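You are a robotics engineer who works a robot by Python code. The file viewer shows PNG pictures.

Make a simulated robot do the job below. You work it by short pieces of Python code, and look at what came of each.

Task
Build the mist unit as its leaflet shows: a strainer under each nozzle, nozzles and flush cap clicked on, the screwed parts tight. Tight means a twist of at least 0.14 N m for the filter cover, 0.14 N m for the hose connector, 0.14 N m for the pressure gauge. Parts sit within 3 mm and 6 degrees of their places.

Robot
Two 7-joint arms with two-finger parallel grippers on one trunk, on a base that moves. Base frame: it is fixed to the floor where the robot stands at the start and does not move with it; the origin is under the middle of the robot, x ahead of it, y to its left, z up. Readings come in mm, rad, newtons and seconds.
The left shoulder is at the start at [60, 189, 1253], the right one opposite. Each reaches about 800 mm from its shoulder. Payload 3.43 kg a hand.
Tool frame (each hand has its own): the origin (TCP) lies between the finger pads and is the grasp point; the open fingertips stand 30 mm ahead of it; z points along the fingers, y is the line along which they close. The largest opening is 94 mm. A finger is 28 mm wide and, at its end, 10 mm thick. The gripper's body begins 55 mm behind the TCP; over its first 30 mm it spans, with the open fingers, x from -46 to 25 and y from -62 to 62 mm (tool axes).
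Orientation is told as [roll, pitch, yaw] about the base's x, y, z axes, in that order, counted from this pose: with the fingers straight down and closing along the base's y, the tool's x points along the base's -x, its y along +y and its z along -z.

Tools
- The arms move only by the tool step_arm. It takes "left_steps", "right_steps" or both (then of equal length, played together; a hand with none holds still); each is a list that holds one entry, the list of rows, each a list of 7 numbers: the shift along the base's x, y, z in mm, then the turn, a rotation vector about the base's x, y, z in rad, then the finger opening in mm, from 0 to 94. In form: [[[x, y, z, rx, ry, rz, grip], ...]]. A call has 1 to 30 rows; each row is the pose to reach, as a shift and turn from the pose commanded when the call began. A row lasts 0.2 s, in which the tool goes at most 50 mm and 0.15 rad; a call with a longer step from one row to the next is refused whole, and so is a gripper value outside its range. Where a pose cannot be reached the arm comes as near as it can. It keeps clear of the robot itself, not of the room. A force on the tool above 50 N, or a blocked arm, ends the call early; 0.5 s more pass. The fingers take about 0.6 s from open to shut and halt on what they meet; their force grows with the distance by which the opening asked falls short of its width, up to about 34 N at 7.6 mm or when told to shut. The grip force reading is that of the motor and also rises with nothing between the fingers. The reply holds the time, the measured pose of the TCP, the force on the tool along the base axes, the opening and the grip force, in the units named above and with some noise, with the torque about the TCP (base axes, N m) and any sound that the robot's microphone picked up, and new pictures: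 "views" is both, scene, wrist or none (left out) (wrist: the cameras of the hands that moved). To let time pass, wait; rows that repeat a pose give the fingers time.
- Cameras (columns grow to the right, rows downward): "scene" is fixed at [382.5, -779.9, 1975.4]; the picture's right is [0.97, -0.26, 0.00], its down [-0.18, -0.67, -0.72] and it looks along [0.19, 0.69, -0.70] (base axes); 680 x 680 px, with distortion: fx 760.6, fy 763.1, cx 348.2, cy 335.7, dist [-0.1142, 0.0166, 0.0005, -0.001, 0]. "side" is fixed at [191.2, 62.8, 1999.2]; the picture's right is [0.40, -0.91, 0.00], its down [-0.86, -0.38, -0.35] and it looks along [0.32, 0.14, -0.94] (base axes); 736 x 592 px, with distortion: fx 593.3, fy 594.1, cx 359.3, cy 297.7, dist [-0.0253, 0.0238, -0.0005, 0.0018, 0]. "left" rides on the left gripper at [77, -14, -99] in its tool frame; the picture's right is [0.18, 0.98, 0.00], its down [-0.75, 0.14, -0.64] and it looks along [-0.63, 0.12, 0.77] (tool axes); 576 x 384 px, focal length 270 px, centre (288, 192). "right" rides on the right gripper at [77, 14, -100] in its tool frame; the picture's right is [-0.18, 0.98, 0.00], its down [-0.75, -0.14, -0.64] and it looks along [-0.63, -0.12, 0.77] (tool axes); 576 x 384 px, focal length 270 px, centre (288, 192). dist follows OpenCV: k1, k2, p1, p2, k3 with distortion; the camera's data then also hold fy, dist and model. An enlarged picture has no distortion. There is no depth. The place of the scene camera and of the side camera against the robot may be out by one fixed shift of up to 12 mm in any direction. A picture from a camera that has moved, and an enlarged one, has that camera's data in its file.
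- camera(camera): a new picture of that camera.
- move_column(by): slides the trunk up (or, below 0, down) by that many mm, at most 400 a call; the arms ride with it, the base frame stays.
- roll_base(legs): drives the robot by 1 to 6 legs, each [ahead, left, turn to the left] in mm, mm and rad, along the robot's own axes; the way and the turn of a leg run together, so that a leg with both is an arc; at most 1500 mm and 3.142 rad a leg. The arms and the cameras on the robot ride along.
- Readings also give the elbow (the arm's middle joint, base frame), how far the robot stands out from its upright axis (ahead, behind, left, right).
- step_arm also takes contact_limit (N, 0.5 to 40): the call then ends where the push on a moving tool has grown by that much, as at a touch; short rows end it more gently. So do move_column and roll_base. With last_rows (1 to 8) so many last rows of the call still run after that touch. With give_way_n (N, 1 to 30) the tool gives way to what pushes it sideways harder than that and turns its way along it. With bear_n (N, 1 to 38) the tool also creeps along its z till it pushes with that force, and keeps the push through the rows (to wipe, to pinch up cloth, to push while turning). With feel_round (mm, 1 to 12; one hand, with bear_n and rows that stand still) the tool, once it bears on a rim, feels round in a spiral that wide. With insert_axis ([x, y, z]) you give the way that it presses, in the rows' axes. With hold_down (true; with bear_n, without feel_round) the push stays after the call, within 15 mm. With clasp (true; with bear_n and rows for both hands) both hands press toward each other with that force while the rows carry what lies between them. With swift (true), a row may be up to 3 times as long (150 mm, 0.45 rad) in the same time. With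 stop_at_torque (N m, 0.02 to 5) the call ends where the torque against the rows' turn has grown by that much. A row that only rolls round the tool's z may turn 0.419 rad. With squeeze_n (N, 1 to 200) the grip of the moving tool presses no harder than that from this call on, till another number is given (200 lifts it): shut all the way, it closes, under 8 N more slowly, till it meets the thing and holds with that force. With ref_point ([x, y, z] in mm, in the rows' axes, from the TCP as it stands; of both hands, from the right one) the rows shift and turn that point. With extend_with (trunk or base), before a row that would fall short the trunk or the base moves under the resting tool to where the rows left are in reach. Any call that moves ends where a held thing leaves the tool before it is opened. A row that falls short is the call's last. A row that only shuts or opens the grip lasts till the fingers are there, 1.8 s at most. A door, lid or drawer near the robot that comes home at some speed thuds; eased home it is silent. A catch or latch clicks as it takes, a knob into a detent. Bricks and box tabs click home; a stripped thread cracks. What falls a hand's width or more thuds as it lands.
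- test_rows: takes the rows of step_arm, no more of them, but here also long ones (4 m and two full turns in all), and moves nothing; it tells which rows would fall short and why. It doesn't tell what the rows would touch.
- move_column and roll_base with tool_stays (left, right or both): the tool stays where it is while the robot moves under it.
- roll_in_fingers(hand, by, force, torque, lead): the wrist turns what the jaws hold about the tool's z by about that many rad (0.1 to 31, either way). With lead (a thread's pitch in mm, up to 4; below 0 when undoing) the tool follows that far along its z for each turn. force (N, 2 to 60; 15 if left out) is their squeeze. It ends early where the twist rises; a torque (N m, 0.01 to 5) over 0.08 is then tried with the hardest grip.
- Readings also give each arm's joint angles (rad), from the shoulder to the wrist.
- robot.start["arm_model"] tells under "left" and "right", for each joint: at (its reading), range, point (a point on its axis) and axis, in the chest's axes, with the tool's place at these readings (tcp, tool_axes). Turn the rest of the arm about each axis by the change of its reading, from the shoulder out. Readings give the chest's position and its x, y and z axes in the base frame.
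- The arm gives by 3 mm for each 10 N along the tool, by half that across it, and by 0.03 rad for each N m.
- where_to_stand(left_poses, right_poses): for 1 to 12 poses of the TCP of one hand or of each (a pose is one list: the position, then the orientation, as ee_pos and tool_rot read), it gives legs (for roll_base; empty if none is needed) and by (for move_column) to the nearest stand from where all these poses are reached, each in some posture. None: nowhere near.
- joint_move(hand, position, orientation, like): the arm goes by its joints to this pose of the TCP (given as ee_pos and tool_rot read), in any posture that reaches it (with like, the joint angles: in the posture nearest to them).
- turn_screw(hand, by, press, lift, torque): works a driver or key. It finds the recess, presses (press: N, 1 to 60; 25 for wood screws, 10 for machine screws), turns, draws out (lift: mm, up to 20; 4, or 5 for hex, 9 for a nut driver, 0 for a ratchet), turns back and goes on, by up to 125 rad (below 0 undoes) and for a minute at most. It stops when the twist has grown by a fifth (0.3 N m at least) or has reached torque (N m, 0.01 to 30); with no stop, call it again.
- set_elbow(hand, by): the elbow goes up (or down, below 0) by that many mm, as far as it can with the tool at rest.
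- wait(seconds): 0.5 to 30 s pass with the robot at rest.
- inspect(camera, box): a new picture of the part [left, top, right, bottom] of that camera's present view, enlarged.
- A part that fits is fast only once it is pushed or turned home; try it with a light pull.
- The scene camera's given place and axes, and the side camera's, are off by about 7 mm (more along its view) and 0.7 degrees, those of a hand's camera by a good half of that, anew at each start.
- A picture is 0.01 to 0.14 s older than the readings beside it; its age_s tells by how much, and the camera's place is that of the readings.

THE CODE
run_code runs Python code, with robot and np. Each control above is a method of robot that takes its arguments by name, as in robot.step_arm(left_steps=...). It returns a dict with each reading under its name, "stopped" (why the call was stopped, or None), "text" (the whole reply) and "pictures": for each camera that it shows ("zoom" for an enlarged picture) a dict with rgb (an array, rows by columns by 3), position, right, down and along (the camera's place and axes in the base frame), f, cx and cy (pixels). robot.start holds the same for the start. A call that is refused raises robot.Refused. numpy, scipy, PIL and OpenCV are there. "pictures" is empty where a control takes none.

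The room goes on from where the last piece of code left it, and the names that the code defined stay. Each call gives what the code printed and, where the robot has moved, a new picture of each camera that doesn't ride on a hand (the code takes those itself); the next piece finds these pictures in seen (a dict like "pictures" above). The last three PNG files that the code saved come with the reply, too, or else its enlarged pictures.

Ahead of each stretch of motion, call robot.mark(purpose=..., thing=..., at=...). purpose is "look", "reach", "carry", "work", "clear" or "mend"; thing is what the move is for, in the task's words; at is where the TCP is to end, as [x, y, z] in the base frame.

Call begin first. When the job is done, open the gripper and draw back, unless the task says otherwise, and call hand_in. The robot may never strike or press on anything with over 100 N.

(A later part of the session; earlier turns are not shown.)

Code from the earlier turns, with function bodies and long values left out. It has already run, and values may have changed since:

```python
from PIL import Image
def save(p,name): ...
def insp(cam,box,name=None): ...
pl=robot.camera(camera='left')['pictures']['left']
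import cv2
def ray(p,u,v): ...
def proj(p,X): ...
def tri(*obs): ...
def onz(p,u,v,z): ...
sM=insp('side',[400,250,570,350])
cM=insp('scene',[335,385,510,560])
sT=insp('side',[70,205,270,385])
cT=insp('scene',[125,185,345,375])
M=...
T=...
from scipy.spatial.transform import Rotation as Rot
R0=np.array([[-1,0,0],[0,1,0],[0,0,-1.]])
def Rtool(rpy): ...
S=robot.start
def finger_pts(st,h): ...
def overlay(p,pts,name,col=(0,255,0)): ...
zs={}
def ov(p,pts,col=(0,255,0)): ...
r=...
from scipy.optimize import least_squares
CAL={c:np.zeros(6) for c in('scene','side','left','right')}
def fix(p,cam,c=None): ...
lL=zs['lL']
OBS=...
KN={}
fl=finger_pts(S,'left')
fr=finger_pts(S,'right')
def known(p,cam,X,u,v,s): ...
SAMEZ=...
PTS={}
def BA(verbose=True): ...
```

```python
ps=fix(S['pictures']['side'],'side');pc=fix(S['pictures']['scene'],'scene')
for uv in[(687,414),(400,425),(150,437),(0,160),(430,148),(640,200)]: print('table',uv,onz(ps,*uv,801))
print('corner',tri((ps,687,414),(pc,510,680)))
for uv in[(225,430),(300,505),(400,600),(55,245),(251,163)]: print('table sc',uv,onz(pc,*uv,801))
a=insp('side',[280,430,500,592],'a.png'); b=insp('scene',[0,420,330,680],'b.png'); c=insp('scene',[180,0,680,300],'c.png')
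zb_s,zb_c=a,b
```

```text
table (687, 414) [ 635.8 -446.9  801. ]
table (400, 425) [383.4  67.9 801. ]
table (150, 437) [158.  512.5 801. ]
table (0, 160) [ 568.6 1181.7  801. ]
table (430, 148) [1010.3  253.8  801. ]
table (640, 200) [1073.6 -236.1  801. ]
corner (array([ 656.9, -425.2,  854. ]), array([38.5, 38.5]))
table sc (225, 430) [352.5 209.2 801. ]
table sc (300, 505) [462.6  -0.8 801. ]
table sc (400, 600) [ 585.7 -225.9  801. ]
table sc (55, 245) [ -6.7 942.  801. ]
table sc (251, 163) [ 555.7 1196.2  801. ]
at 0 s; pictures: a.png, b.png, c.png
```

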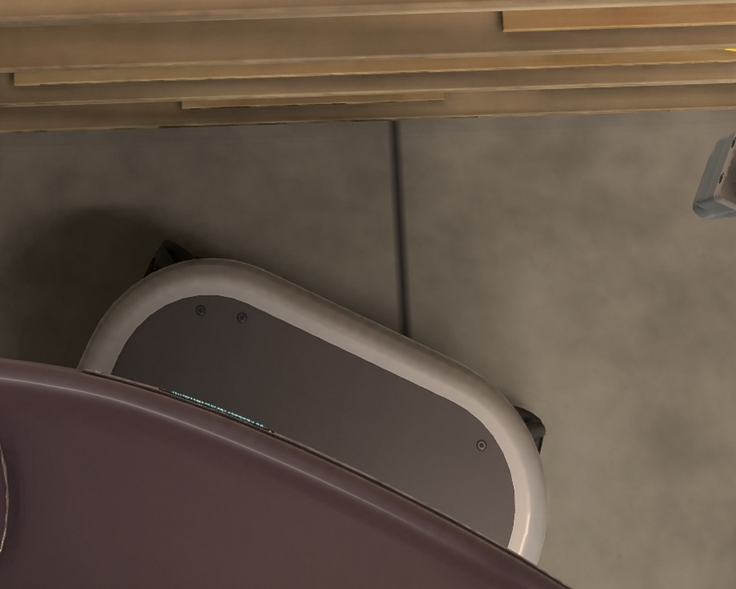

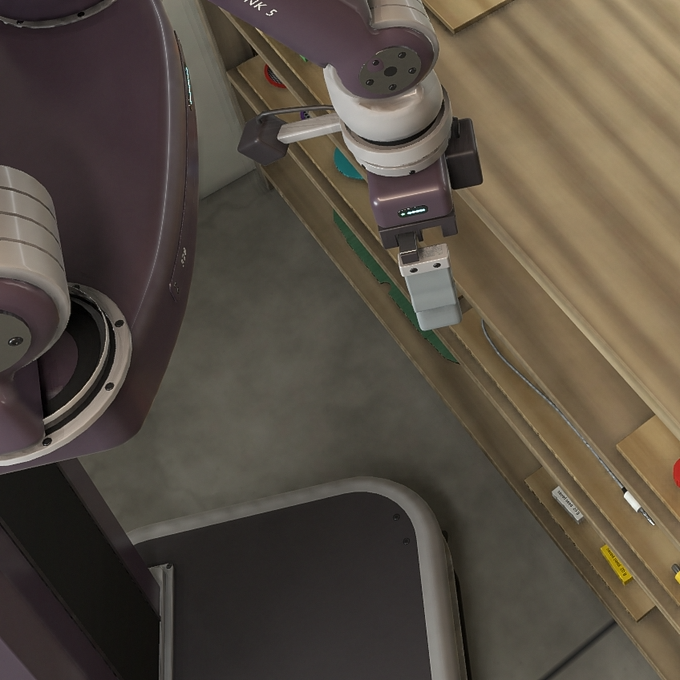

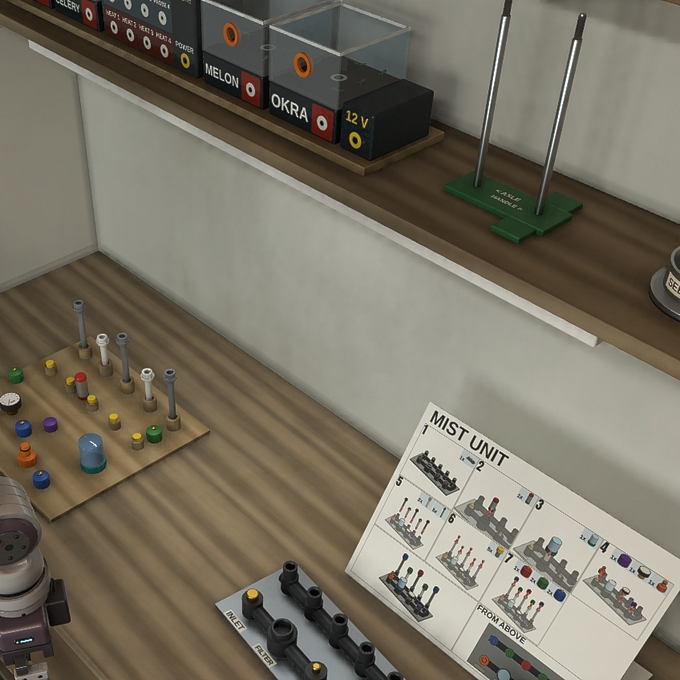

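```python
TH=np.radians(26.4);U=np.array([np.cos(TH),np.sin(TH),0]);W=np.array([-np.sin(TH),np.cos(TH),0])
def tw(X): return np.array([X@U,X@W,X[2]])
def wt(u,w,z): return U*u+W*w+np.array([0,0,z])
a=fix(zb_s,'side');b=fix(zb_c,'scene')
X,e=tri((a,200,310),(b,397,517));print(X,e); print(tri((a,241,317),(b,406,541)))
for uv in[(350,305),(450,362),(543,500),(100,330)]: print('base',onz(a,*uv,X[2]))
for uv in[(165,241),(545,425)]: print('wheel',onz(a,*uv,100))
for uv in[(100,128),(600,114)]: print('cab bottom',[tw(onz(a,*uv,z)) for z in(0,100,200)])
d=insp('side',[400,0,560,100],'a.png'); e_=insp('scene',[540,170,680,280],'b.png')
for n in PTS: print(n,tw(PTS[n]))
```

```text
[174.8 128.9 248.2] [2.2 2.2]
(array([183.2,  95.5, 249.5]), array([1.6, 1.6]))
base [227.   16.4 248.2]
base [220.2 -75.9 248.2]
base [ 155.2 -183.1  248.2]
base [124.7 197.5 248.2]
wheel [211.3 188.2 100. ]
wheel [ 208.8 -183.3  100. ]
cab bottom [array([384.3, 141.6,   0. ]), array([375. , 132.9, 100. ]), array([365.8, 124.1, 200. ])]
cab bottom [array([ 377.7, -347.5,    0. ]), array([ 368.7, -331.8,  100. ]), array([ 359.8, -316. ,  200. ])]
b1 [565.6 390.8 834.5]
b2 [518.  258.6 834.4]
c1 [ 571.3 -132.8  807.8]
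c2 [ 532.5 -446.6  807.9]
c3 [ 679.2 -464.5  807.8]
cart [701.8 401.4 860.1]
cover [610.5 238.6 861.7]
filter [ 595.3 -254.6  852.4]
flush [ 576.3 -401.9  851.1]
g1 [637.2 532.2 834.5]
g2 [730.9 222.8 834.6]
gauge [ 585.2 -333.1  850.6]
gaugetop [580.4 455.9 839.9]
hose [529.7 321.3 846.3]
inlet [ 604.2 -180.9  851.3]
purple [608.3 369.  823.4]
r1 [776.5 500.9 934.1]
r2 [776.  431.6 894.8]
r3 [775.2 361.7 934.1]
r4 [774.7 292.5 894.7]
r5 [774.4 223.4 934.1]
red [509.6 531.5 834.5]
s1 [ 675.5 -184.4  860.8]
s2 [ 668.1 -243.6  860.8]
s3 [ 660.9 -302.6  860.8]
s4 [ 653.4 -361.8  860.8]
s5 [ 646.1 -420.8  860.8]
t1 [819.1 175.3 807.3]
t2 [482.9 178.1 807.4]
t3 [824.1 555.5 807.3]
t4 [486.6 556.1 807.3]
y1 [698.6 504.2 833.7]
y2 [697.5 434.3 833.7]
y3 [697.4 365.1 833.7]
y4 [696.3 295.4 833.7]
y5 [695.9 225.7 833.8]
at 0 s; pictures: a.png, b.png
```

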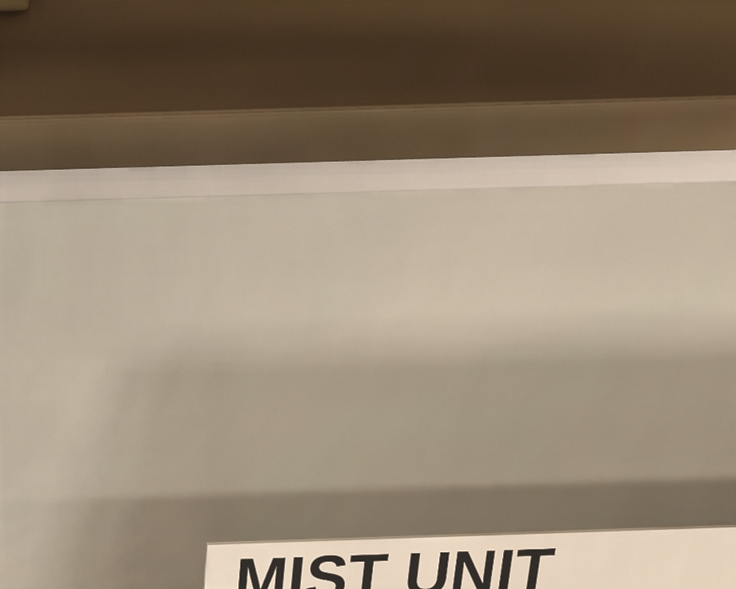

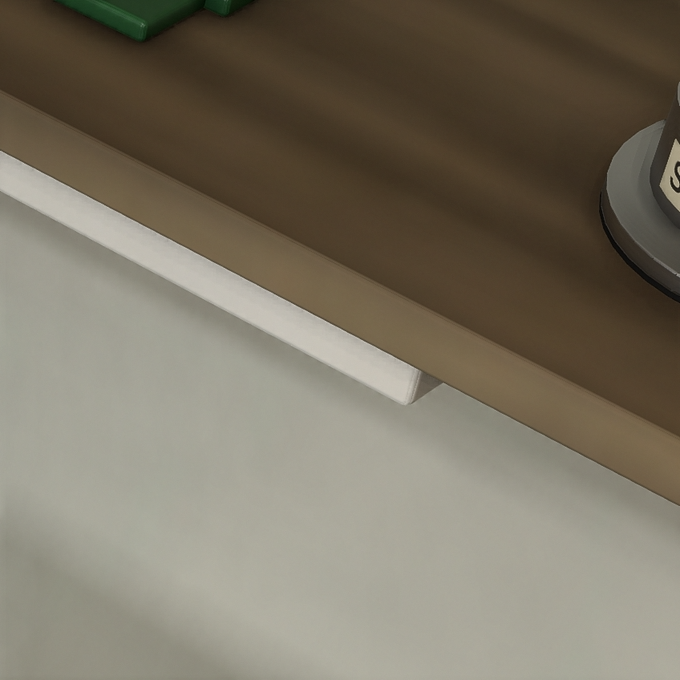

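```python
def uz_line(p,u,v):
    o,dd=ray(p,u,v);return tw(o)[[0,2]],tw(dd)[[0,2]]
o1,d1=uz_line(fix(d,'side'),368,192);o2,d2=uz_line(fix(e_,'scene'),405,402)
t=np.linalg.solve(np.array([d1,-d2]).T,o2-o1);print('lamp lower front edge u,z',o1+d1*t[0])
for uv in[(437,243),(625,237),(445,113),(663,106)]: pass
print('leaflet',[tw(tri((ps,*a),(pc,*b))[0]) for a,b in[((437,243),(441,408)),((625,237),(607,542)),((445,113),(505,279))]])
print('box',[tw(tri((ps,*a),(pc,*b))[0]) for a,b in[((582,256),(531,497)),((636,251),(583,541))]])
def pose(X,yaw,dz=0): return [float(X[0]),float(X[1]),float(X[2]+dz),0,0,float(yaw)]
for nm in[['cart','filter'],['cover','filter'],['hose','inlet'],['r5','s5'],['r1','s1'],['r1','g1','red','r5','b2'],['s1','s5','inlet','flush']]:
    r=robot.where_to_stand(left_poses=[pose(PTS[n],TH) for n in nm]);print(nm,r['text'])
```

```text
lamp lower front edge u,z [ 821.5 1349.6]
leaflet [array([ 766.6, -216.3,  808. ]), array([ 759.8, -629.6,  815.6]), array([ 915.9, -215.6, 1062.5])]
box [array([ 690.9, -500.7,  879.7]), array([ 695.2, -614.2,  875.7])]
['cart', 'filter'] legs: [[75.0, 150.0, 0.0], [0.0, 0.0, -1.047]]
by: -200.0
['cover', 'filter'] legs: [[75.0, -75.0, 0.0], [0.0, 0.0, -0.262]]
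by: -100.0
['hose', 'inlet'] legs: [[75.0, -75.0, 0.0], [0.0, 0.0, -0.262]]
by: -100.0
['r5', 's5'] legs: [[75.0, 75.0, 0.0], [0.0, 0.0, -1.047]]
by: -100.0
['r1', 's1'] legs: [[0.0, 300.0, 0.0], [0.0, 0.0, -1.047]]
by: -100.0
['r1', 'g1', 'red', 'r5', 'b2'] legs: [[-75.0, 450.0, 0.0], [0.0, 0.0, -1.047]]
by: -100.0
['s1', 's5', 'inlet', 'flush'] legs: [[150.0, -225.0, 0.0], [0.0, 0.0, -0.524]]
by: -100.0
at 0 s; pictures: scene, side
```

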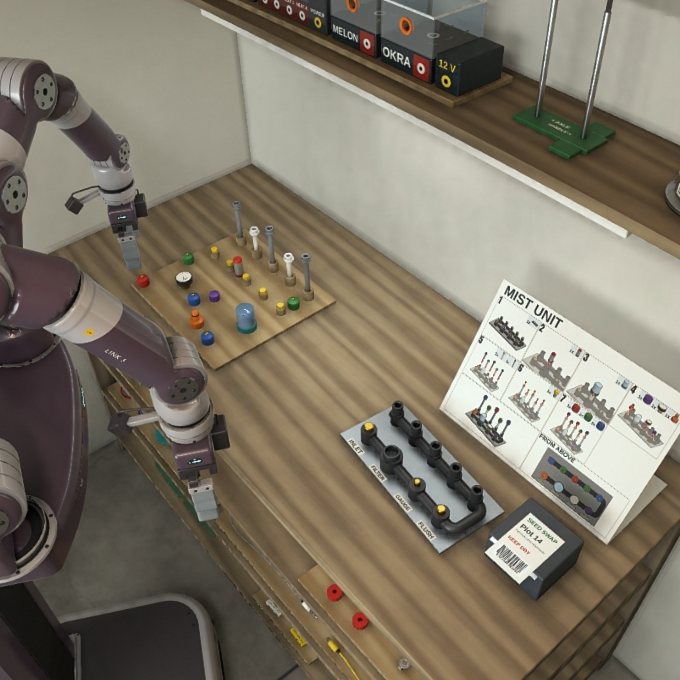

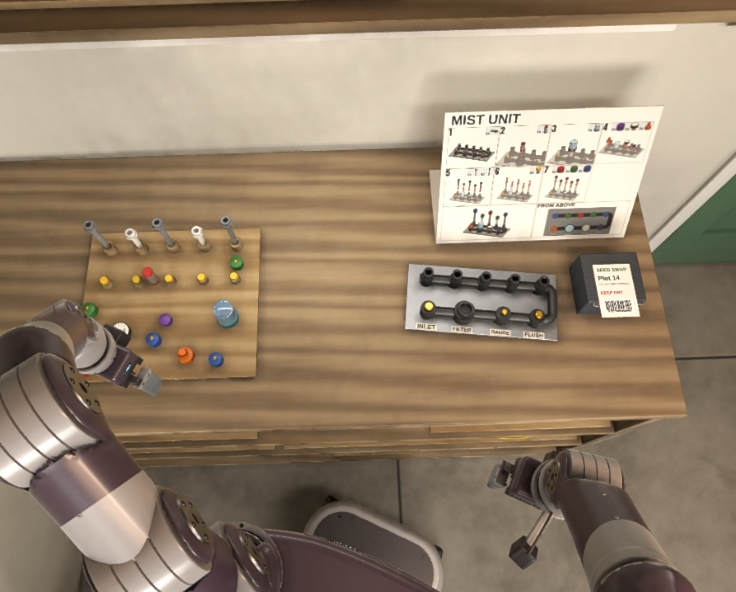

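```python
for z in(248,230,200):
    print(z,'left side',[onz(b,*uv,z) for uv in[(135,533),(250,502),(340,480)]],'right',onz(a,546,500,z),onz(a,540,560,z))
for uv in[(300,222),(600,640)]:
    o2,d2=uz_line(b,*uv);o1,d1=uz_line(a,350,121)
    t=np.linalg.solve(np.array([d1,-d2]).T,o2-o1);print('low shelf edge u,z',o1+d1*t[0])
def zoom_at(cam,X,half,name=None,aspect=None):
    base=fix(robot.camera(camera=cam)['pictures'][cam],cam) 
    u,v=proj(base,X);H,Wd=base['rgb'].shape[:2]
    hw=half;hh=half*H/Wd
    u=min(max(u,hw),Wd-hw);v=min(max(v,hh),H-hh)
    return insp(cam,[int(round(u-hw)),int(round(v-hh)),int(round(u+hw)),int(round(v+hh))],name)
z1=zoom_at('scene',PTS['r4']-[20,20,40],45,'a.png')
z2=zoom_at('scene',(PTS['hose']+PTS['cover']+PTS['gaugetop'])/3-[0,0,20],55,'b.png')
z3=zoom_at('scene',(PTS['filter']+PTS['inlet'])/2+[20,0,0],45,'c.png')
```

```text
248 left side [array([-132.5,  189. ,  248. ]), array([  3.7, 194.2, 248. ]), array([112.8, 195.4, 248. ])] right [ 156.2 -185.3  248. ] [ 113.8 -196.8  248. ]
230 left side [array([-137.8,  199.1,  230. ]), array([ -0.2, 204.4, 230. ]), array([110. , 205.6, 230. ])] right [ 155.8 -187.8  230. ] [ 113.  -199.4  230. ]
200 left side [array([-146.7,  216. ,  200. ]), array([ -6.7, 221.3, 200. ]), array([105.4, 222.6, 200. ])] right [ 155.2 -192.   200. ] [ 111.6 -203.8  200. ]
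low shelf edge u,z [369.9 121.8]
low shelf edge u,z [ 400.6 -216. ]
at 0 s; pictures: a.png, b.png, c.png
```

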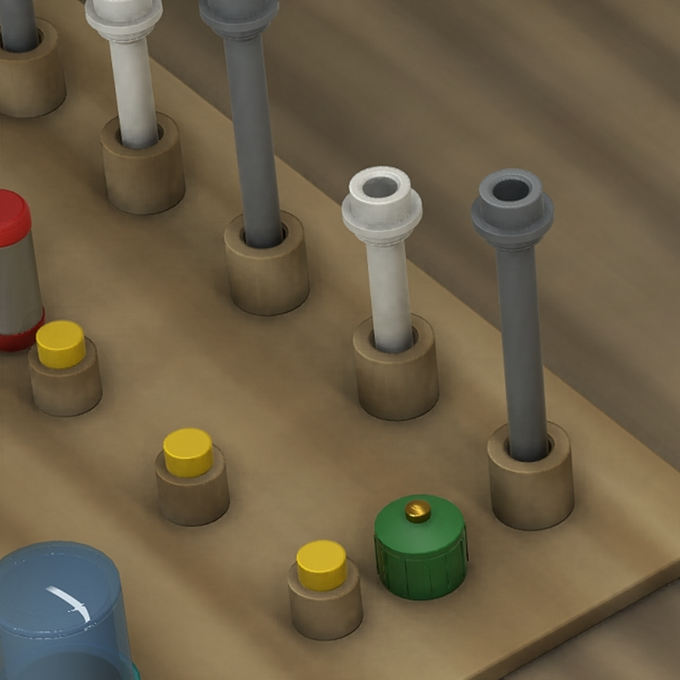

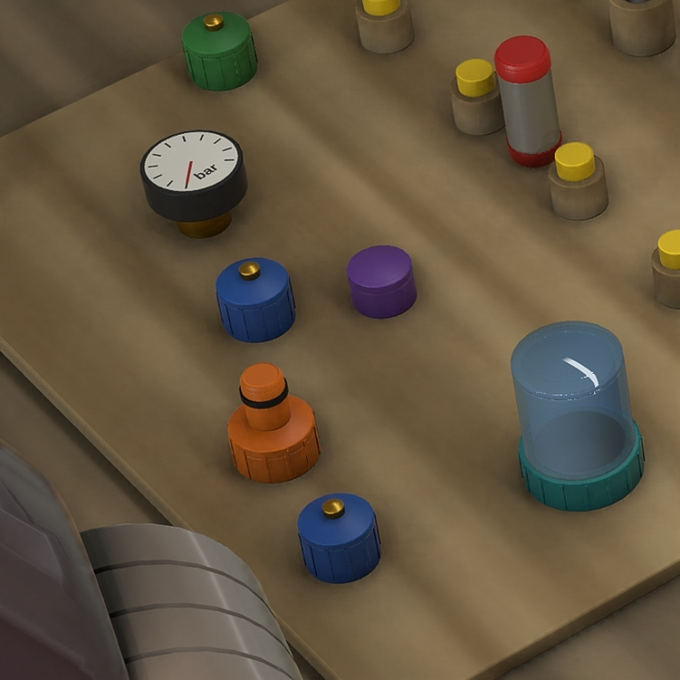

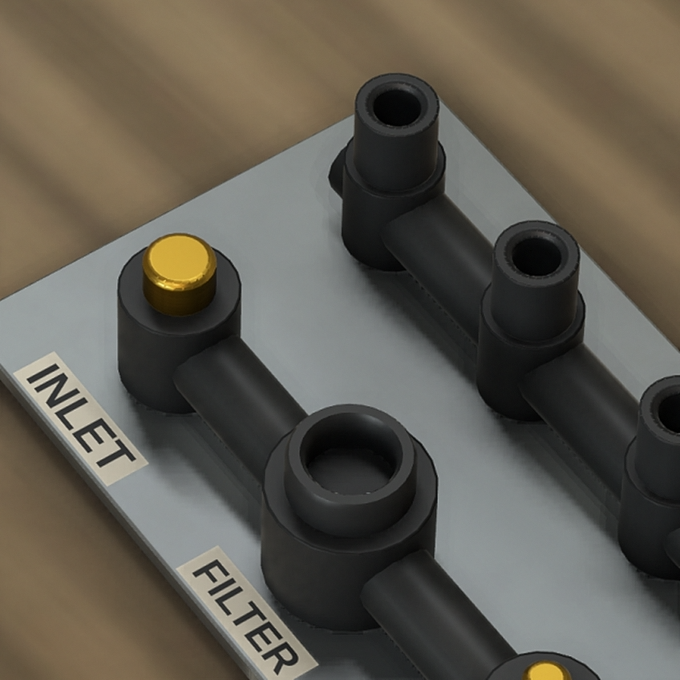

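```python
def circ(c,r,n=72,a0=0,a1=2*np.pi):
    t=np.linspace(a0,a1,n);return np.c_[c[0]+r*np.cos(t),c[1]+r*np.sin(t),np.full(n,c[2])]
def draw(p,circs,im=None,col=(0,255,0),scale=1):
    if im is None:
        im=np.ascontiguousarray(np.asarray(p['rgb']).astype('uint8')).copy()
        if scale!=1: im=cv2.resize(im,None,fx=scale,fy=scale,interpolation=cv2.INTER_CUBIC)
    for c,r in circs:
        uv=(proj(p,circ(c,r,40))+.5)*scale-.5
        for q in uv:
            if abs(q[0])<1e4 and abs(q[1])<1e4: cv2.circle(im,(int(round(q[0]*16)),int(round(q[1]*16))),12,col,-1,cv2.LINE_AA,4)
    return im
# profile: (dz below reference point, radius)
PROF={'y':[(0,7),(-8,7),(-8,10.5),(-26.4,10.5)],'rl':[(0,9.5),(0,5),(-10,12.5),(-14,12.5),(-103,12.5),(-126.8,12.5)],'rs':[(0,9.5),(0,5),(-10,12.5),(-14,12.5),(-63.5,12.5),(-87.5,12.5)],
'n':[(0,3.5),(-7,14),(-27,14)],'cover':[(0,20.5),(-42,23),(-54.4,23)],'cart':[(0,10.5),(-52.8,10.5)],'gaugetop':[(0,20),(-15,20),(-32.6,10)],'purple':[(0,13),(-16,13)],'hose':[(0,8),(-23,16.5),(-39,16.5)],
's':[(0,10.5),(0,6.2),(-20,12.5),(-53,12.5)],'inlet':[(0,8.8),(-12,15),(-43.5,15)],'filter':[(0,15.5),(0,11),(-11,11),(-12,21),(-44.6,21)],'gauge':[(0,5.5),(-11.5,15),(-43,15)],'flush':[(0,8),(-12,15),(-43.5,15)]}
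def kind(n):
    if n in PROF: return n
    if n[0]=='y': return 'y'
    if n in('r1','r3','r5'): return 'rl'
    if n in('r2','r4'): return 'rs'
    if n in('g1','g2','b1','b2','red'): return 'n'
    if n[0]=='s': return 's'
def model(names): return [(PTS[n]+[0,0,dz],r) for n in names if kind(n) for dz,r in PROF[kind(n)]]
for z,nm in((z1,'a.png'),(z2,'b.png'),(z3,'c.png')):
    Image.fromarray(draw(fix(z,'scene'),model(PTS),scale=1.5)).save(nm)
```

```text
at 0 s; pictures: a.png, b.png, c.png
```

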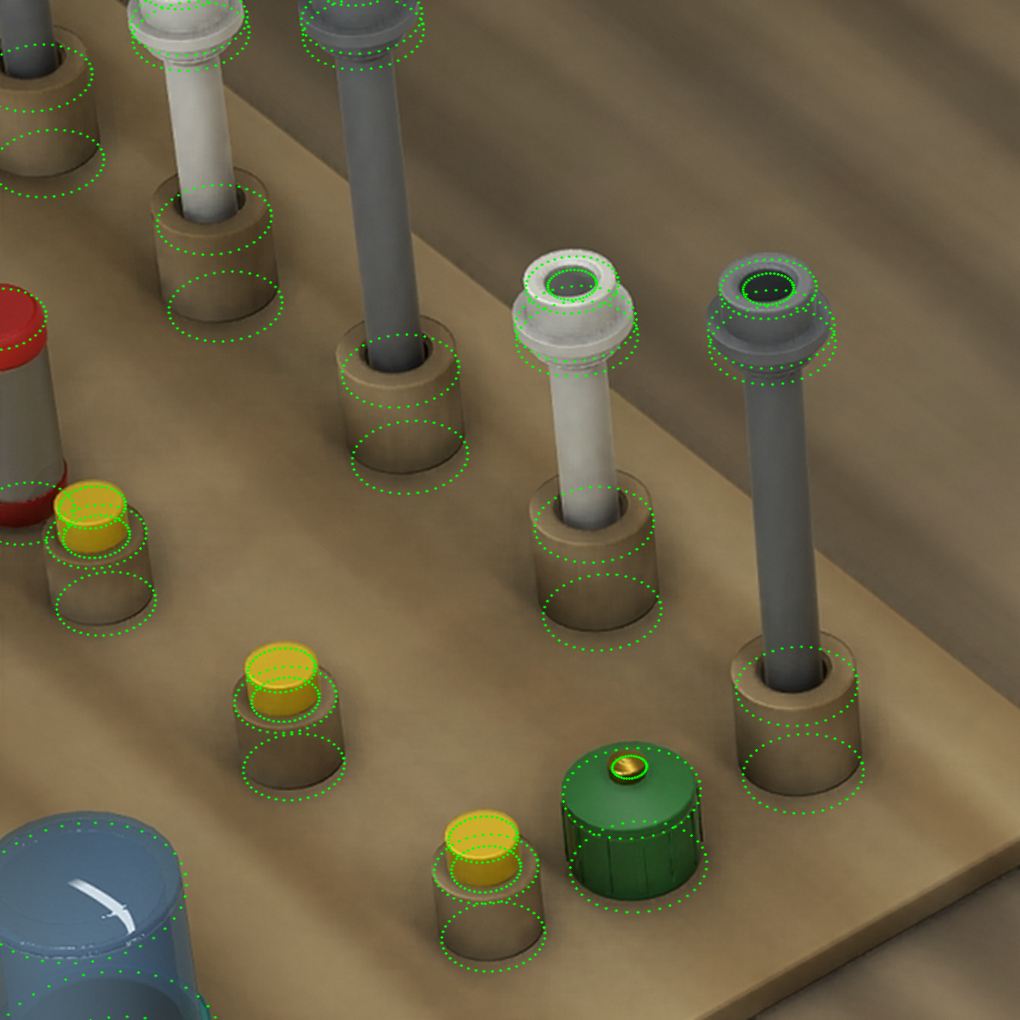

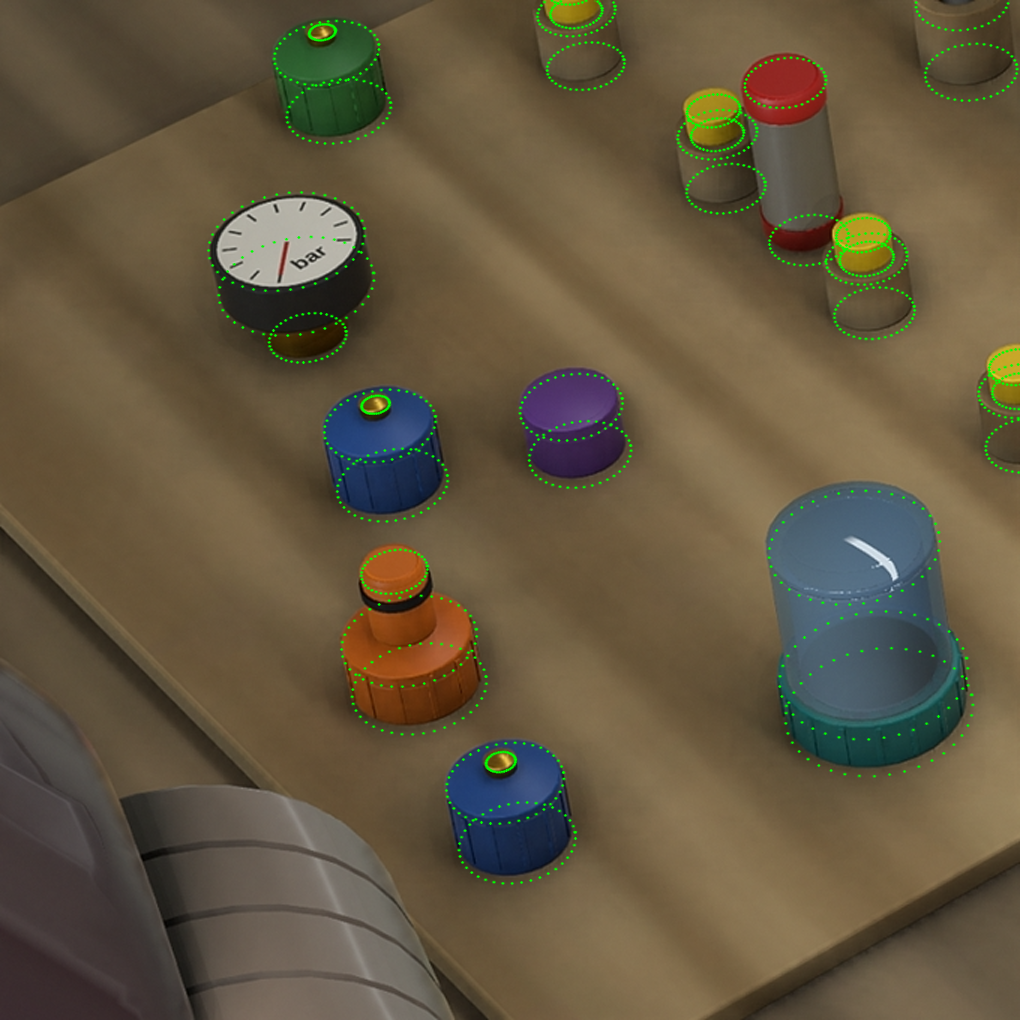

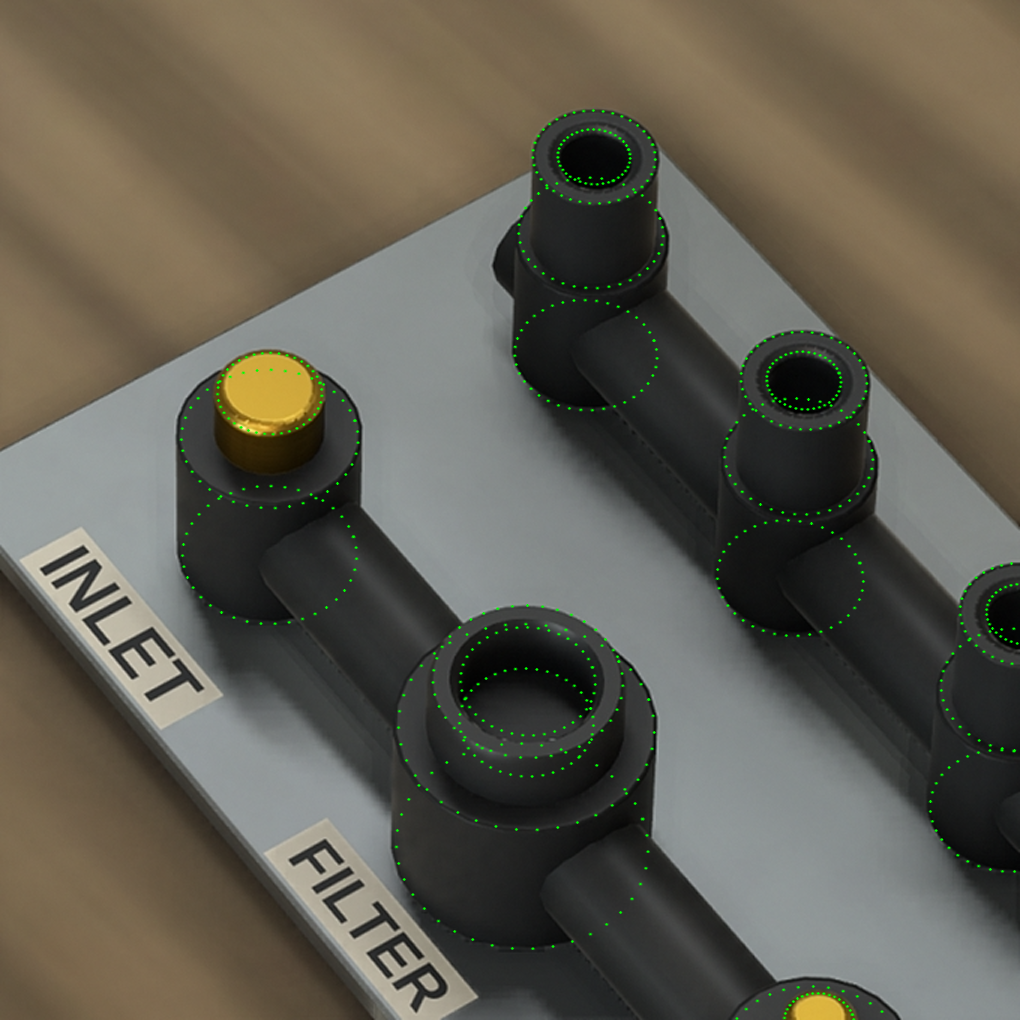

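```python
def R2(a): return np.array([[np.cos(a),-np.sin(a)],[np.sin(a),np.cos(a)]])
def leg_to(cur,tgt):
    th=tgt[2]-cur[2];d=R2(-cur[2])@(np.array(tgt[:2])-np.array(cur[:2]))
    v=R2(-th/2)@d/np.sinc(th/2/np.pi);return [float(v[0]),float(v[1]),float(th)]
HD=TH-np.pi/2
def stand(ws,ub=138): 
    X=wt(ub,ws+60,0);return [X[0],X[1],HD]
lg=leg_to([0,0,0],stand(190));print(lg)
pos=np.zeros(2);h=0;N=100
for i in range(N):
    pos=pos+R2(h+lg[2]/N/2)@np.array(lg[:2])/N;h+=lg[2]/N
    if i%10==9: print(i,tw(np.r_[pos,0])[:2],max((pos+R2(h)@np.array(c))@U[:2] for c in[(218,198),(-218,198),(230,120),(218,-198)]).round())
```

```text
[-147.19474025920803, 262.2839721064066, -1.1100294042683936]
9 [ 0.1 30.1] 291.0
19 [ 3.6 59.9] 298.0
29 [10.4 89.2] 304.0
39 [ 20.3 117.6] 311.0
49 [ 33.4 144.7] 317.0
59 [ 49.4 170.1] 322.0
69 [ 68.  193.7] 326.0
79 [ 89.2 215. ] 330.0
89 [112.6 233.9] 334.0
99 [138. 250.] 336.0
at 0 s; pictures: none, as the robot has not moved
```

```python
robot.mark(purpose='reach',thing='filter element',at=[float(x) for x in wt(637,13,1084)])
st=robot.roll_base(legs=[lg]);print(st['text'])
print(tw(np.array(st['left_ee_pos'])),tw(np.r_[st['robot x, y, heading'][:2],0]),st['robot x, y, heading'][2]-HD)
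p1=robot.camera(camera='left')['pictures']['left'];save(p1,'a.png');print(p1['position'])
```

```text
time_s: 3.4
left_ee_pos: [571.6, 274.8, 1085.0]
left_tool_rot: [-0.002, 0.001, -1.14]
left_contact_force: [0.1, -0.1, 0.2]
left_torque: [0.02, -0.02, 0.02]
left_gripper_width: 93.8
left_grasp_force: 0.0
left_joint angles: [1.049, 0.304, 0.438, 1.82, 0.0, 0.581, -1.049]
left_elbow: [392.5, 289.3, 1494.6]
right_ee_pos: [25.1, -68.5, 1135.2]
right_tool_rot: [-0.002, 0.002, -1.14]
right_contact_force: [0.7, 0.7, -1.3]
right_torque: [0.03, 0.01, 0.01]
right_gripper_width: 93.9
right_grasp_force: 0.1
right_joint angles: [-0.183, 0.035, 0.298, 2.244, -0.002, 0.564, 0.185]
right_elbow: [-76.6, 76.6, 1551.3]
trunk travel left (down, up): [-825.0, 165.0]
robot x, y, heading: [17.3, 281.5, -1.137]
stands out: [369.0, 257.0, 561.0, 265.0]
chest position: [20.0, 279.0, 1253.0]
chest axes: [[0.4187, -0.9081, -0.001], [0.9081, 0.4187, -0.0005], [0.0009, -0.0007, 1.0]]
[ 634.2   -8.  1085. ] [140.7 244.5   0. ] -0.026970595731606428
[ 526.2  338.4 1185.5]
at 3 s; pictures: scene, side, a.png
```

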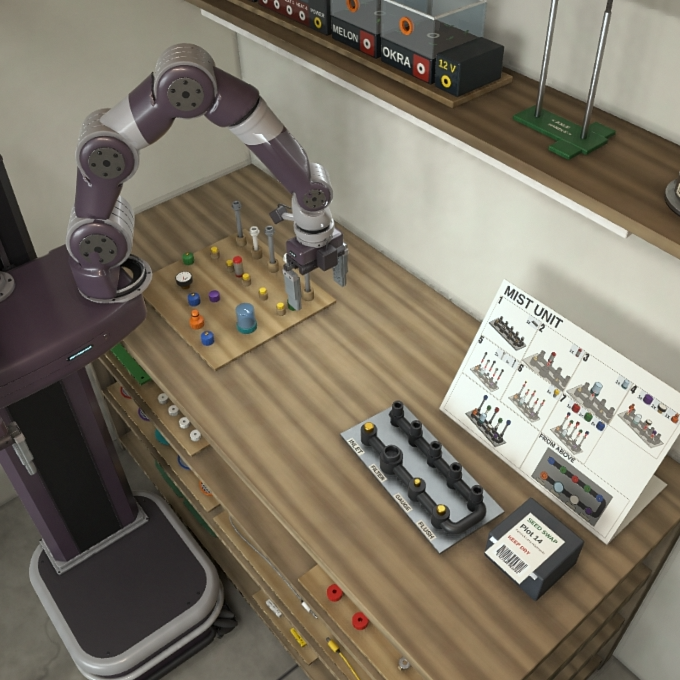

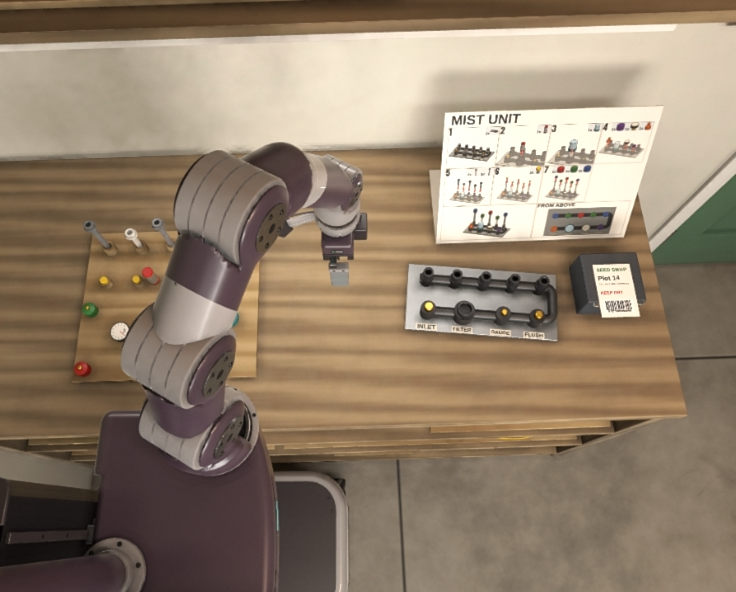

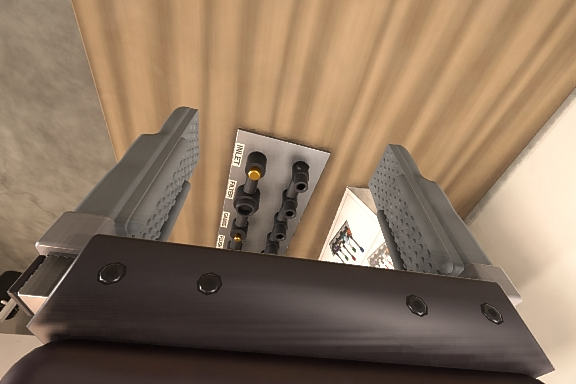

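```python
from scipy.ndimage import map_coordinates,gaussian_filter
def fitcirc(p,c,r,span=2.0,fixr=False,a0=0,a1=2*np.pi,it=(1,.5,.3),sig=1.2):
    """fit a level circle at height c[2] to edges; p is a corrected picture"""
    im=gaussian_filter(np.asarray(p['rgb'],float),(sig,sig,0));im=np.sqrt(im+5)
    c=np.array(c,float);t=np.linspace(a0,a1,90,endpoint=False);n=np.c_[np.cos(t),np.sin(t),0*t]
    H,Wd=im.shape[:2]
    def grad(c,r,s):
        P=c[None,None]+n[:,None,:]*(r+s)[None,:,None];uv=proj(p,P.reshape(-1,3))
        v=np.stack([map_coordinates(im[...,k],[uv[:,1],uv[:,0]],order=1,mode='nearest') for k in range(3)],-1).reshape(len(t),len(s),3)
        return np.linalg.norm(np.gradient(v,axis=1),axis=2)
    # coarse search of the centre
    best=None;g=np.linspace(-span,span,13)
    for dx in g:
        for dy in g:
            sc=np.sqrt(grad(c+[dx,dy,0],r,np.linspace(-.45,.45,5)).max(1)).mean()
            if best is None or sc>best[0]: best=(sc,dx,dy)
    c=c+[best[1],best[2],0]
    for k in it:
        s=np.linspace(-1,1,41)*max(k,.3)*1.2;G=grad(c,r,s);j=G[:,1:-1].argmax(1)+1;w=np.sqrt(G.max(1));d=s[j]
        A=np.c_[n[:,:2],np.ones(len(t))*(0 if fixr else 1)];ww=w.copy()
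        for _ in range(6):
            x=np.linalg.lstsq(A*ww[:,None],d*ww,rcond=None)[0];e=d-A@x;ww=w/np.sqrt(1+(e/.15)**2)
        c[:2]+=x[:2];r+=x[2]
    return c,r,float(np.median(np.abs(e)))
st1=st
h1=zoom_at('left',(PTS['inlet']+PTS['s1']+PTS['filter']+PTS['s2'])/4-[0,0,10],66)
Image.fromarray(draw(fix(h1,'left'),model(['inlet','s1','s2','filter','gauge']),scale=2)).save('a.png')
tip=np.array(st['left_ee_pos'])-[0,0,10]
f1=zoom_at('scene',tip,50);f2=zoom_at('side',tip,55)
Image.fromarray(np.hstack([ov(fix(f1,'scene'),finger_pts(st,'left').values())[:589],ov(fix(f2,'side'),finger_pts(st,'left').values())[:589]])).save('b.png')
def mount(st,p,h='left'):
    R=Rtool(st[h+'_tool_rot']);A=np.array([p['right'],p['down'],p['along']]).T
    return R.T@(p['position']-np.array(st[h+'_ee_pos'])),R.T@A
print(mount(S,pl)[0],mount(st,p1)[0]);print(np.round(mount(S,pl)[1],4).tolist(),np.round(mount(st,p1)[1],4).tolist())
```

```text
[  75.1  -13.5 -100. ] [  76.8  -14.9 -100.4]
[[0.1839, -0.7535, -0.6312], [0.9829, 0.1412, 0.1178], [0.0003, -0.6421, 0.7667]] [[0.185, -0.754, -0.6302], [0.9828, 0.1421, 0.1186], [0.0, -0.6412, 0.7672]]
at 3 s; pictures: a.png, b.png
```

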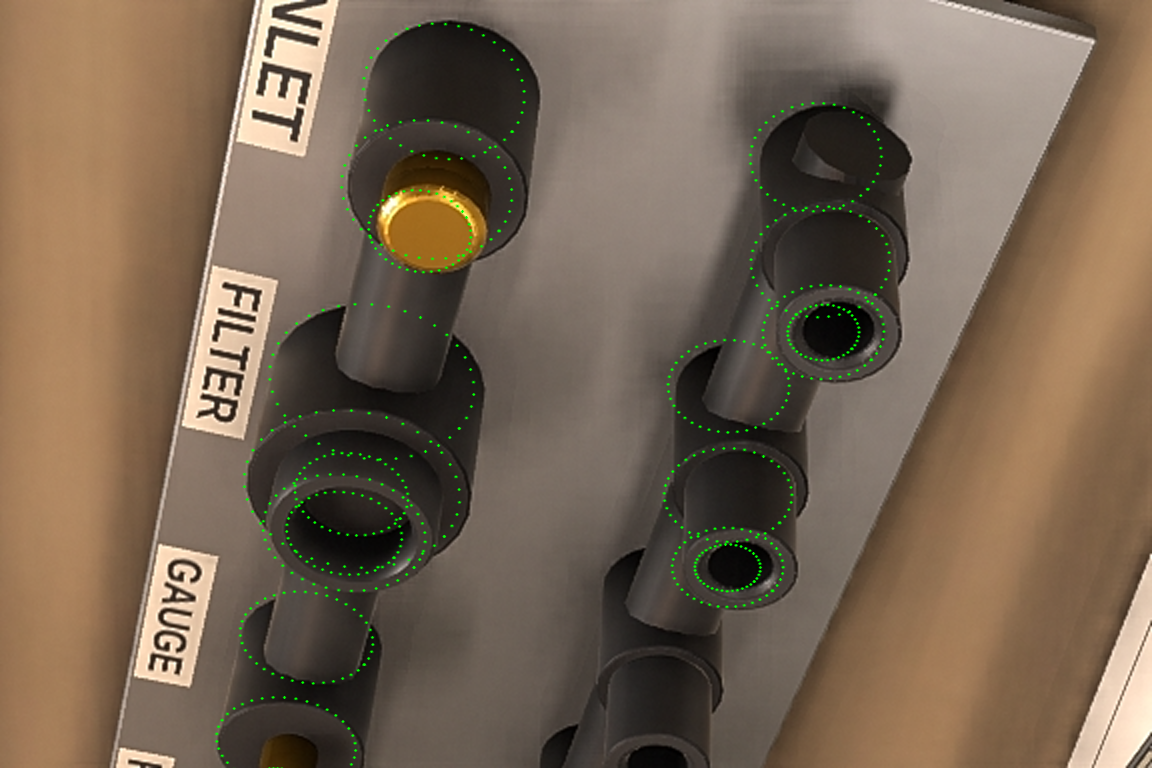

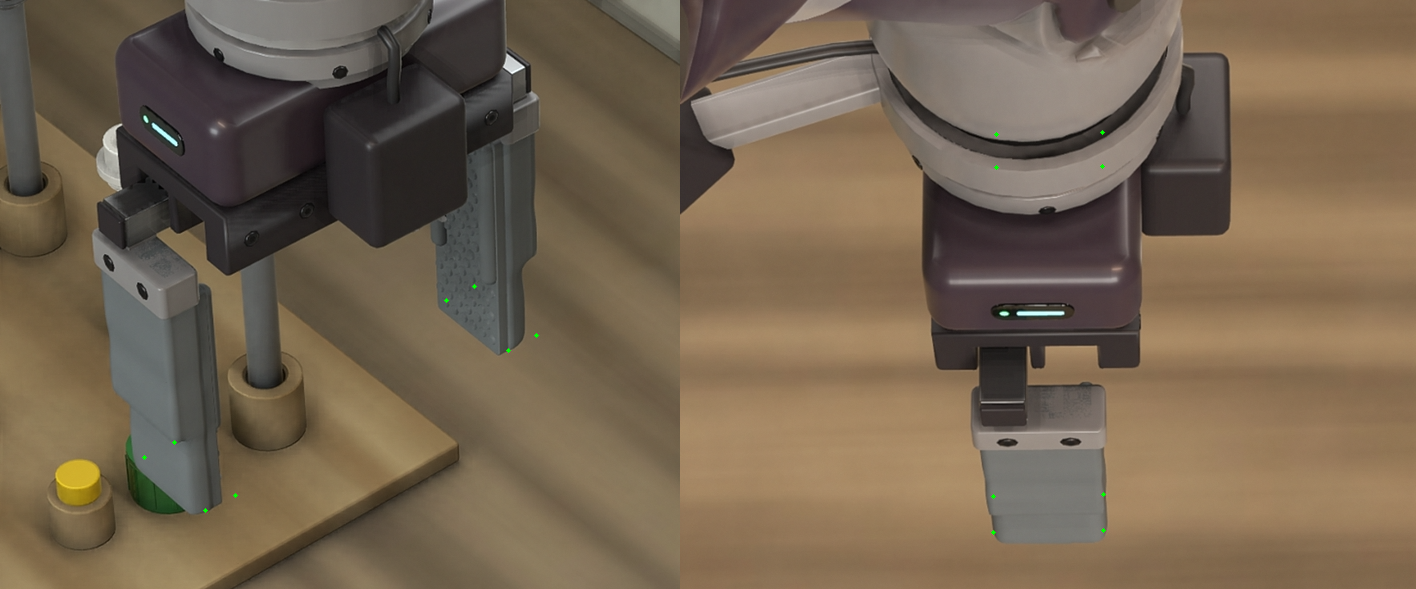

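```python
def addobs(p,cam,n,dz,r,s=0.4,span=2.5,**kw):
    q=fix(p,cam);c,rr,e=fitcirc(q,PTS[n]+[0,0,dz],r,span=span,**kw)
    uv=proj(q,c-[0,0,dz]);OBS.append((p,cam,n,uv[0],uv[1],s));print(cam,n,'d',(c-PTS[n])[:2],'r %.2f e %.2f'%(rr,e));return c,rr
for n,dz,r in[('s1',0,10.5),('s2',0,10.5),('filter',0,15.5),('inlet',-1,8.8)]: addobs(h1,'left',n,dz,r)
fl=finger_pts(st1,'left')
def fp(st,x,y,z,h='left'): return np.array(st[h+'_ee_pos'])+Rtool(st[h+'_tool_rot'])@np.array([x,y,z])
known(f1,'scene',fp(st1,-14,48,30),500,355,1.5);known(f1,'scene',fp(st1,-14,-48,30),221,504,1.5);known(f1,'scene',fp(st1,14,48,30),437,304,1.5)
known(f2,'side',fp(st1,14,-57,30),995-680,544,1.5);known(f2,'side',fp(st1,-14,-57,30),1107-680,542,1.5)
fl0=[(1,-1),(-1,-1),(1,1),(-1,1)]
for k,(sx,sy) in zip(['k9','k10','k11','k12'],fl0): KN[k]=fp(S,14*sx,48*sy,30)
BA()
for n in['cart','filter','s1','y3']: print(n,PTS[n])

ST={'s':st}
def pos(): return np.array(ST['s']['left_ee_pos'],float)
def rot(): return np.array(ST['s']['left_tool_rot'],float)
def blend_path(pts,rad):
    pts=[np.array(p,float) for p in pts];out=[pts[0]]
    if np.isscalar(rad): rad=[rad]*(len(pts)-2)
    for i in range(1,len(pts)-1):
        a,b,c=pts[i-1],pts[i],pts[i+1];la=np.linalg.norm(a-b);lc=np.linalg.norm(c-b)
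        ra=min(rad[i-1],la*(1 if i==1 else .5));rc=min(rad[i-1],lc*(1 if i==len(pts)-2 else .5))
        p0=b+(a-b)/max(la,1e-9)*ra;p1=b+(c-b)/max(lc,1e-9)*rc
        for t in np.linspace(0,1,16): out.append((1-t)**2*p0+2*t*(1-t)*b+t*t*p1)
    out.append(pts[-1]);return np.array(out)
def make_rows(way,yaw=None,grip=None,g0=None,rad=60,vmax=46,acc=16,rp=(0,0),gspan=(0.1,0.8),rspan=(0.05,0.95),p0=None,r0=None,level=True):
    p0=pos() if p0 is None else p0;r0=rot() if r0 is None else r0
    P=blend_path([p0]+list(way),rad);s=np.r_[0,np.cumsum(np.linalg.norm(np.diff(P,axis=0),axis=1))];L=s[-1]
    tgt=[rp[0],rp[1],r0[2] if yaw is None else yaw] if level else [r0[0],r0[1],r0[2] if yaw is None else yaw]
    rv=(Rot.from_euler('xyz',tgt)*Rot.from_euler('xyz',r0).inv()).as_rotvec()
    sm=lambda x:(lambda y:y*y*(3-2*y)*.5+.5*y)(np.clip(x,0,1))
    for n in range(1,31):
        v=np.array([min(vmax,acc*(i+1),acc*(n-i)) for i in range(n)],float)
        if v.sum()<L and n<30: continue
        f=np.cumsum(v)/v.sum();fr=sm((f-rspan[0])/(rspan[1]-rspan[0]))
        if np.max(np.diff(np.r_[0,fr]))*np.linalg.norm(rv)<=0.145: break
    g0=GR['g'] if g0 is None else g0;grip=g0 if grip is None else grip
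    rows=[]
    for fi,ri in zip(f,fr):
        X=np.array([np.interp(fi*L,s,P[:,k]) for k in range(3)])-p0
        g=g0+(grip-g0)*np.clip((fi-gspan[0])/(gspan[1]-gspan[0]),0,1)
        rows.append([float(x) for x in np.r_[X,rv*ri,g]])
    return rows
GR={'g':94.}
def show(st):
    print('t %.1f'%st['time_s'],'pos',np.array(st['left_ee_pos']),'rot',st['left_tool_rot'],'F',st['left_contact_force'],'T',st['left_torque'],'w',st['left_gripper_width'],'gf',st['left_grasp_force'],'STOP:' ,st['stopped'])
    known_keys=('time_s','left_','right_','trunk travel','robot x','stands out','chest ')
    ex=[l for l in st['text'].split('\n') if not l.startswith(known_keys)]
    if ex: print('   |',' | '.join(ex))
def run(rows,**kw):
    st=robot.step_arm(left_steps=[rows],views='none',**kw);ST['s']=st;GR['g']=rows[-1][6];show(st);return st
def mark(purpose,thing,at): robot.mark(purpose=purpose,thing=thing,at=[round(float(x),1) for x in at])
YAW=TH-np.pi/2
hov=PTS['cart']+[0,0,30+30]
rows=make_rows([hov+[0,0,110],hov],yaw=YAW,grip=42,rad=110)
print(np.array(rows));print(robot.test_rows(left_steps=[rows])['text'])
```

```text
left s1 d [2.5 1.1] r 10.90 e 0.14
left s2 d [2.3 0.8] r 11.01 e 0.15
left filter d [1.5 0.4] r 15.43 e 0.13
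left inlet d [1.8 1. ] r 9.44 e 0.14
scene [ -1.2  -1.9 -14.3] [0.12, -1.47, -0.19]
side [2.2 1.9 1.5] [-0.06, -0.47, -0.16]
left [-2.4 -3.4  6.4] [-0.39, 0.04, -0.23]
right [ 0.  0. -0.] [-0.0, -0.0, 0.0]
rms 0.4761440184139175
  res side k7 [-1.3  5.1]
cart [451.6 673.2 859.4]
filter [649.4  36.2 852.4]
s1 [690.7 135.6 860.5]
y3 [464.1 638.5 832.9]
[[  -4.4   14.7   -2.1   -0.    -0.     0.    94. ]
 [ -13.3   44.2   -6.2   -0.    -0.     0.    94. ]
 [ -26.1   86.5  -12.1   -0.    -0.     0.    87.7]
 [ -38.8  128.8  -18.    -0.    -0.     0.    81. ]
 [ -51.6  171.1  -23.9   -0.    -0.     0.    74.3]
 [ -64.3  213.5  -29.8   -0.    -0.     0.    67.6]
 [ -77.   255.8  -35.7   -0.    -0.     0.    60.9]
 [ -89.8  298.1  -41.8   -0.    -0.     0.    54.2]
 [-102.1  339.   -54.1   -0.    -0.     0.    47.5]
 [-112.3  372.9  -80.5   -0.    -0.     0.    42. ]
 [-118.3  392.6 -119.6   -0.    -0.     0.    42. ]
 [-119.8  397.8 -150.1   -0.    -0.     0.    42. ]
 [-120.   398.4 -165.6   -0.    -0.     0.    42. ]]
every row is in reach
at 3 s; pictures: scene, side
```

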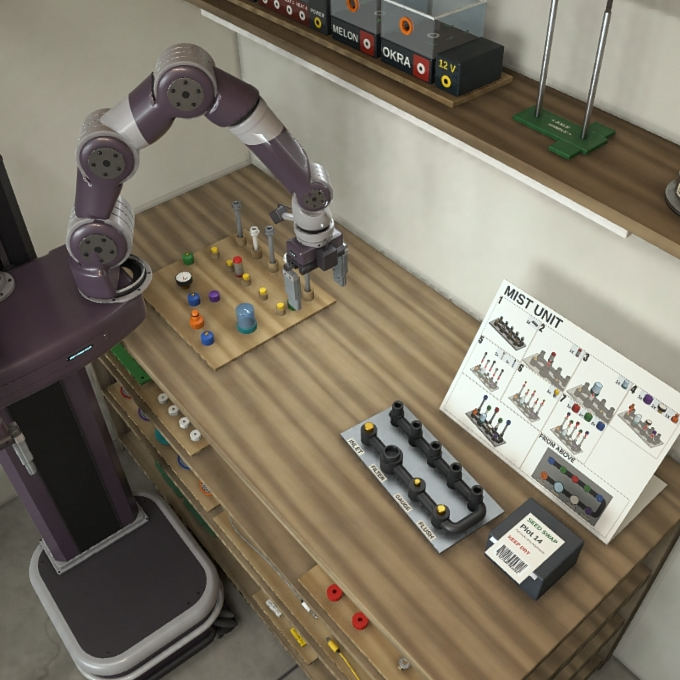

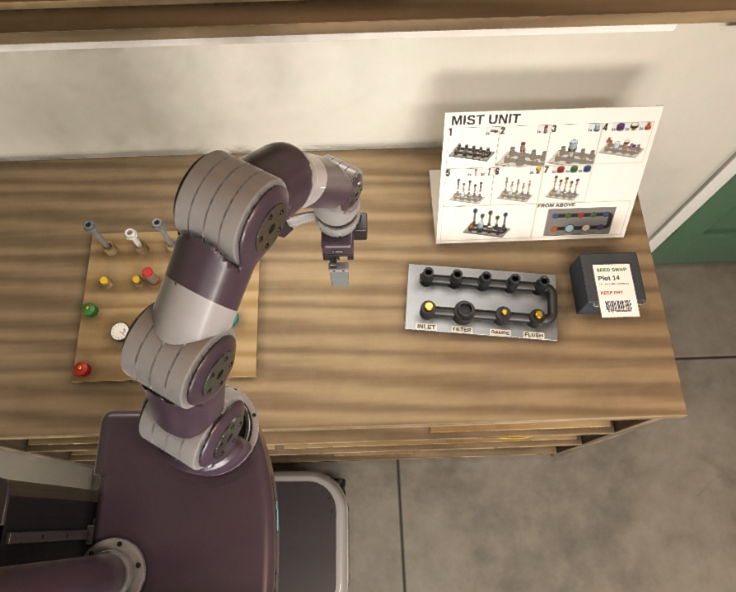

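```python
mark('reach','filter element',hov)
st2=run(rows);print(hov)
p2=robot.camera(camera='left')['pictures']['left'];print(mount(st2,p2)[0])
Image.fromarray(draw(fix(p2,'left'),model([n for n in PTS if PTS[n][1]>300]),scale=2)).save('a.png')
h2=zoom_at('left',PTS['cart']-[0,0,15],70)
Image.fromarray(draw(fix(h2,'left'),model(['cart','y2','y3']),scale=2)).save('b.png')
```

```text
t 7.0 pos [450.4 674.3 921.6] rot [-0.001, 0.003, -1.108] F [0.3, -0.2, -0.5] T [0.0, -0.04, -0.02] w 41.8 gf 0.1 STOP: None
   | left joints allow a turn about the tool's z of: [0.873, -5.061]
[451.6 673.2 919.4]
[ 77.2 -14.3 -98. ]
at 7 s; pictures: scene, side, a.png, b.png
```

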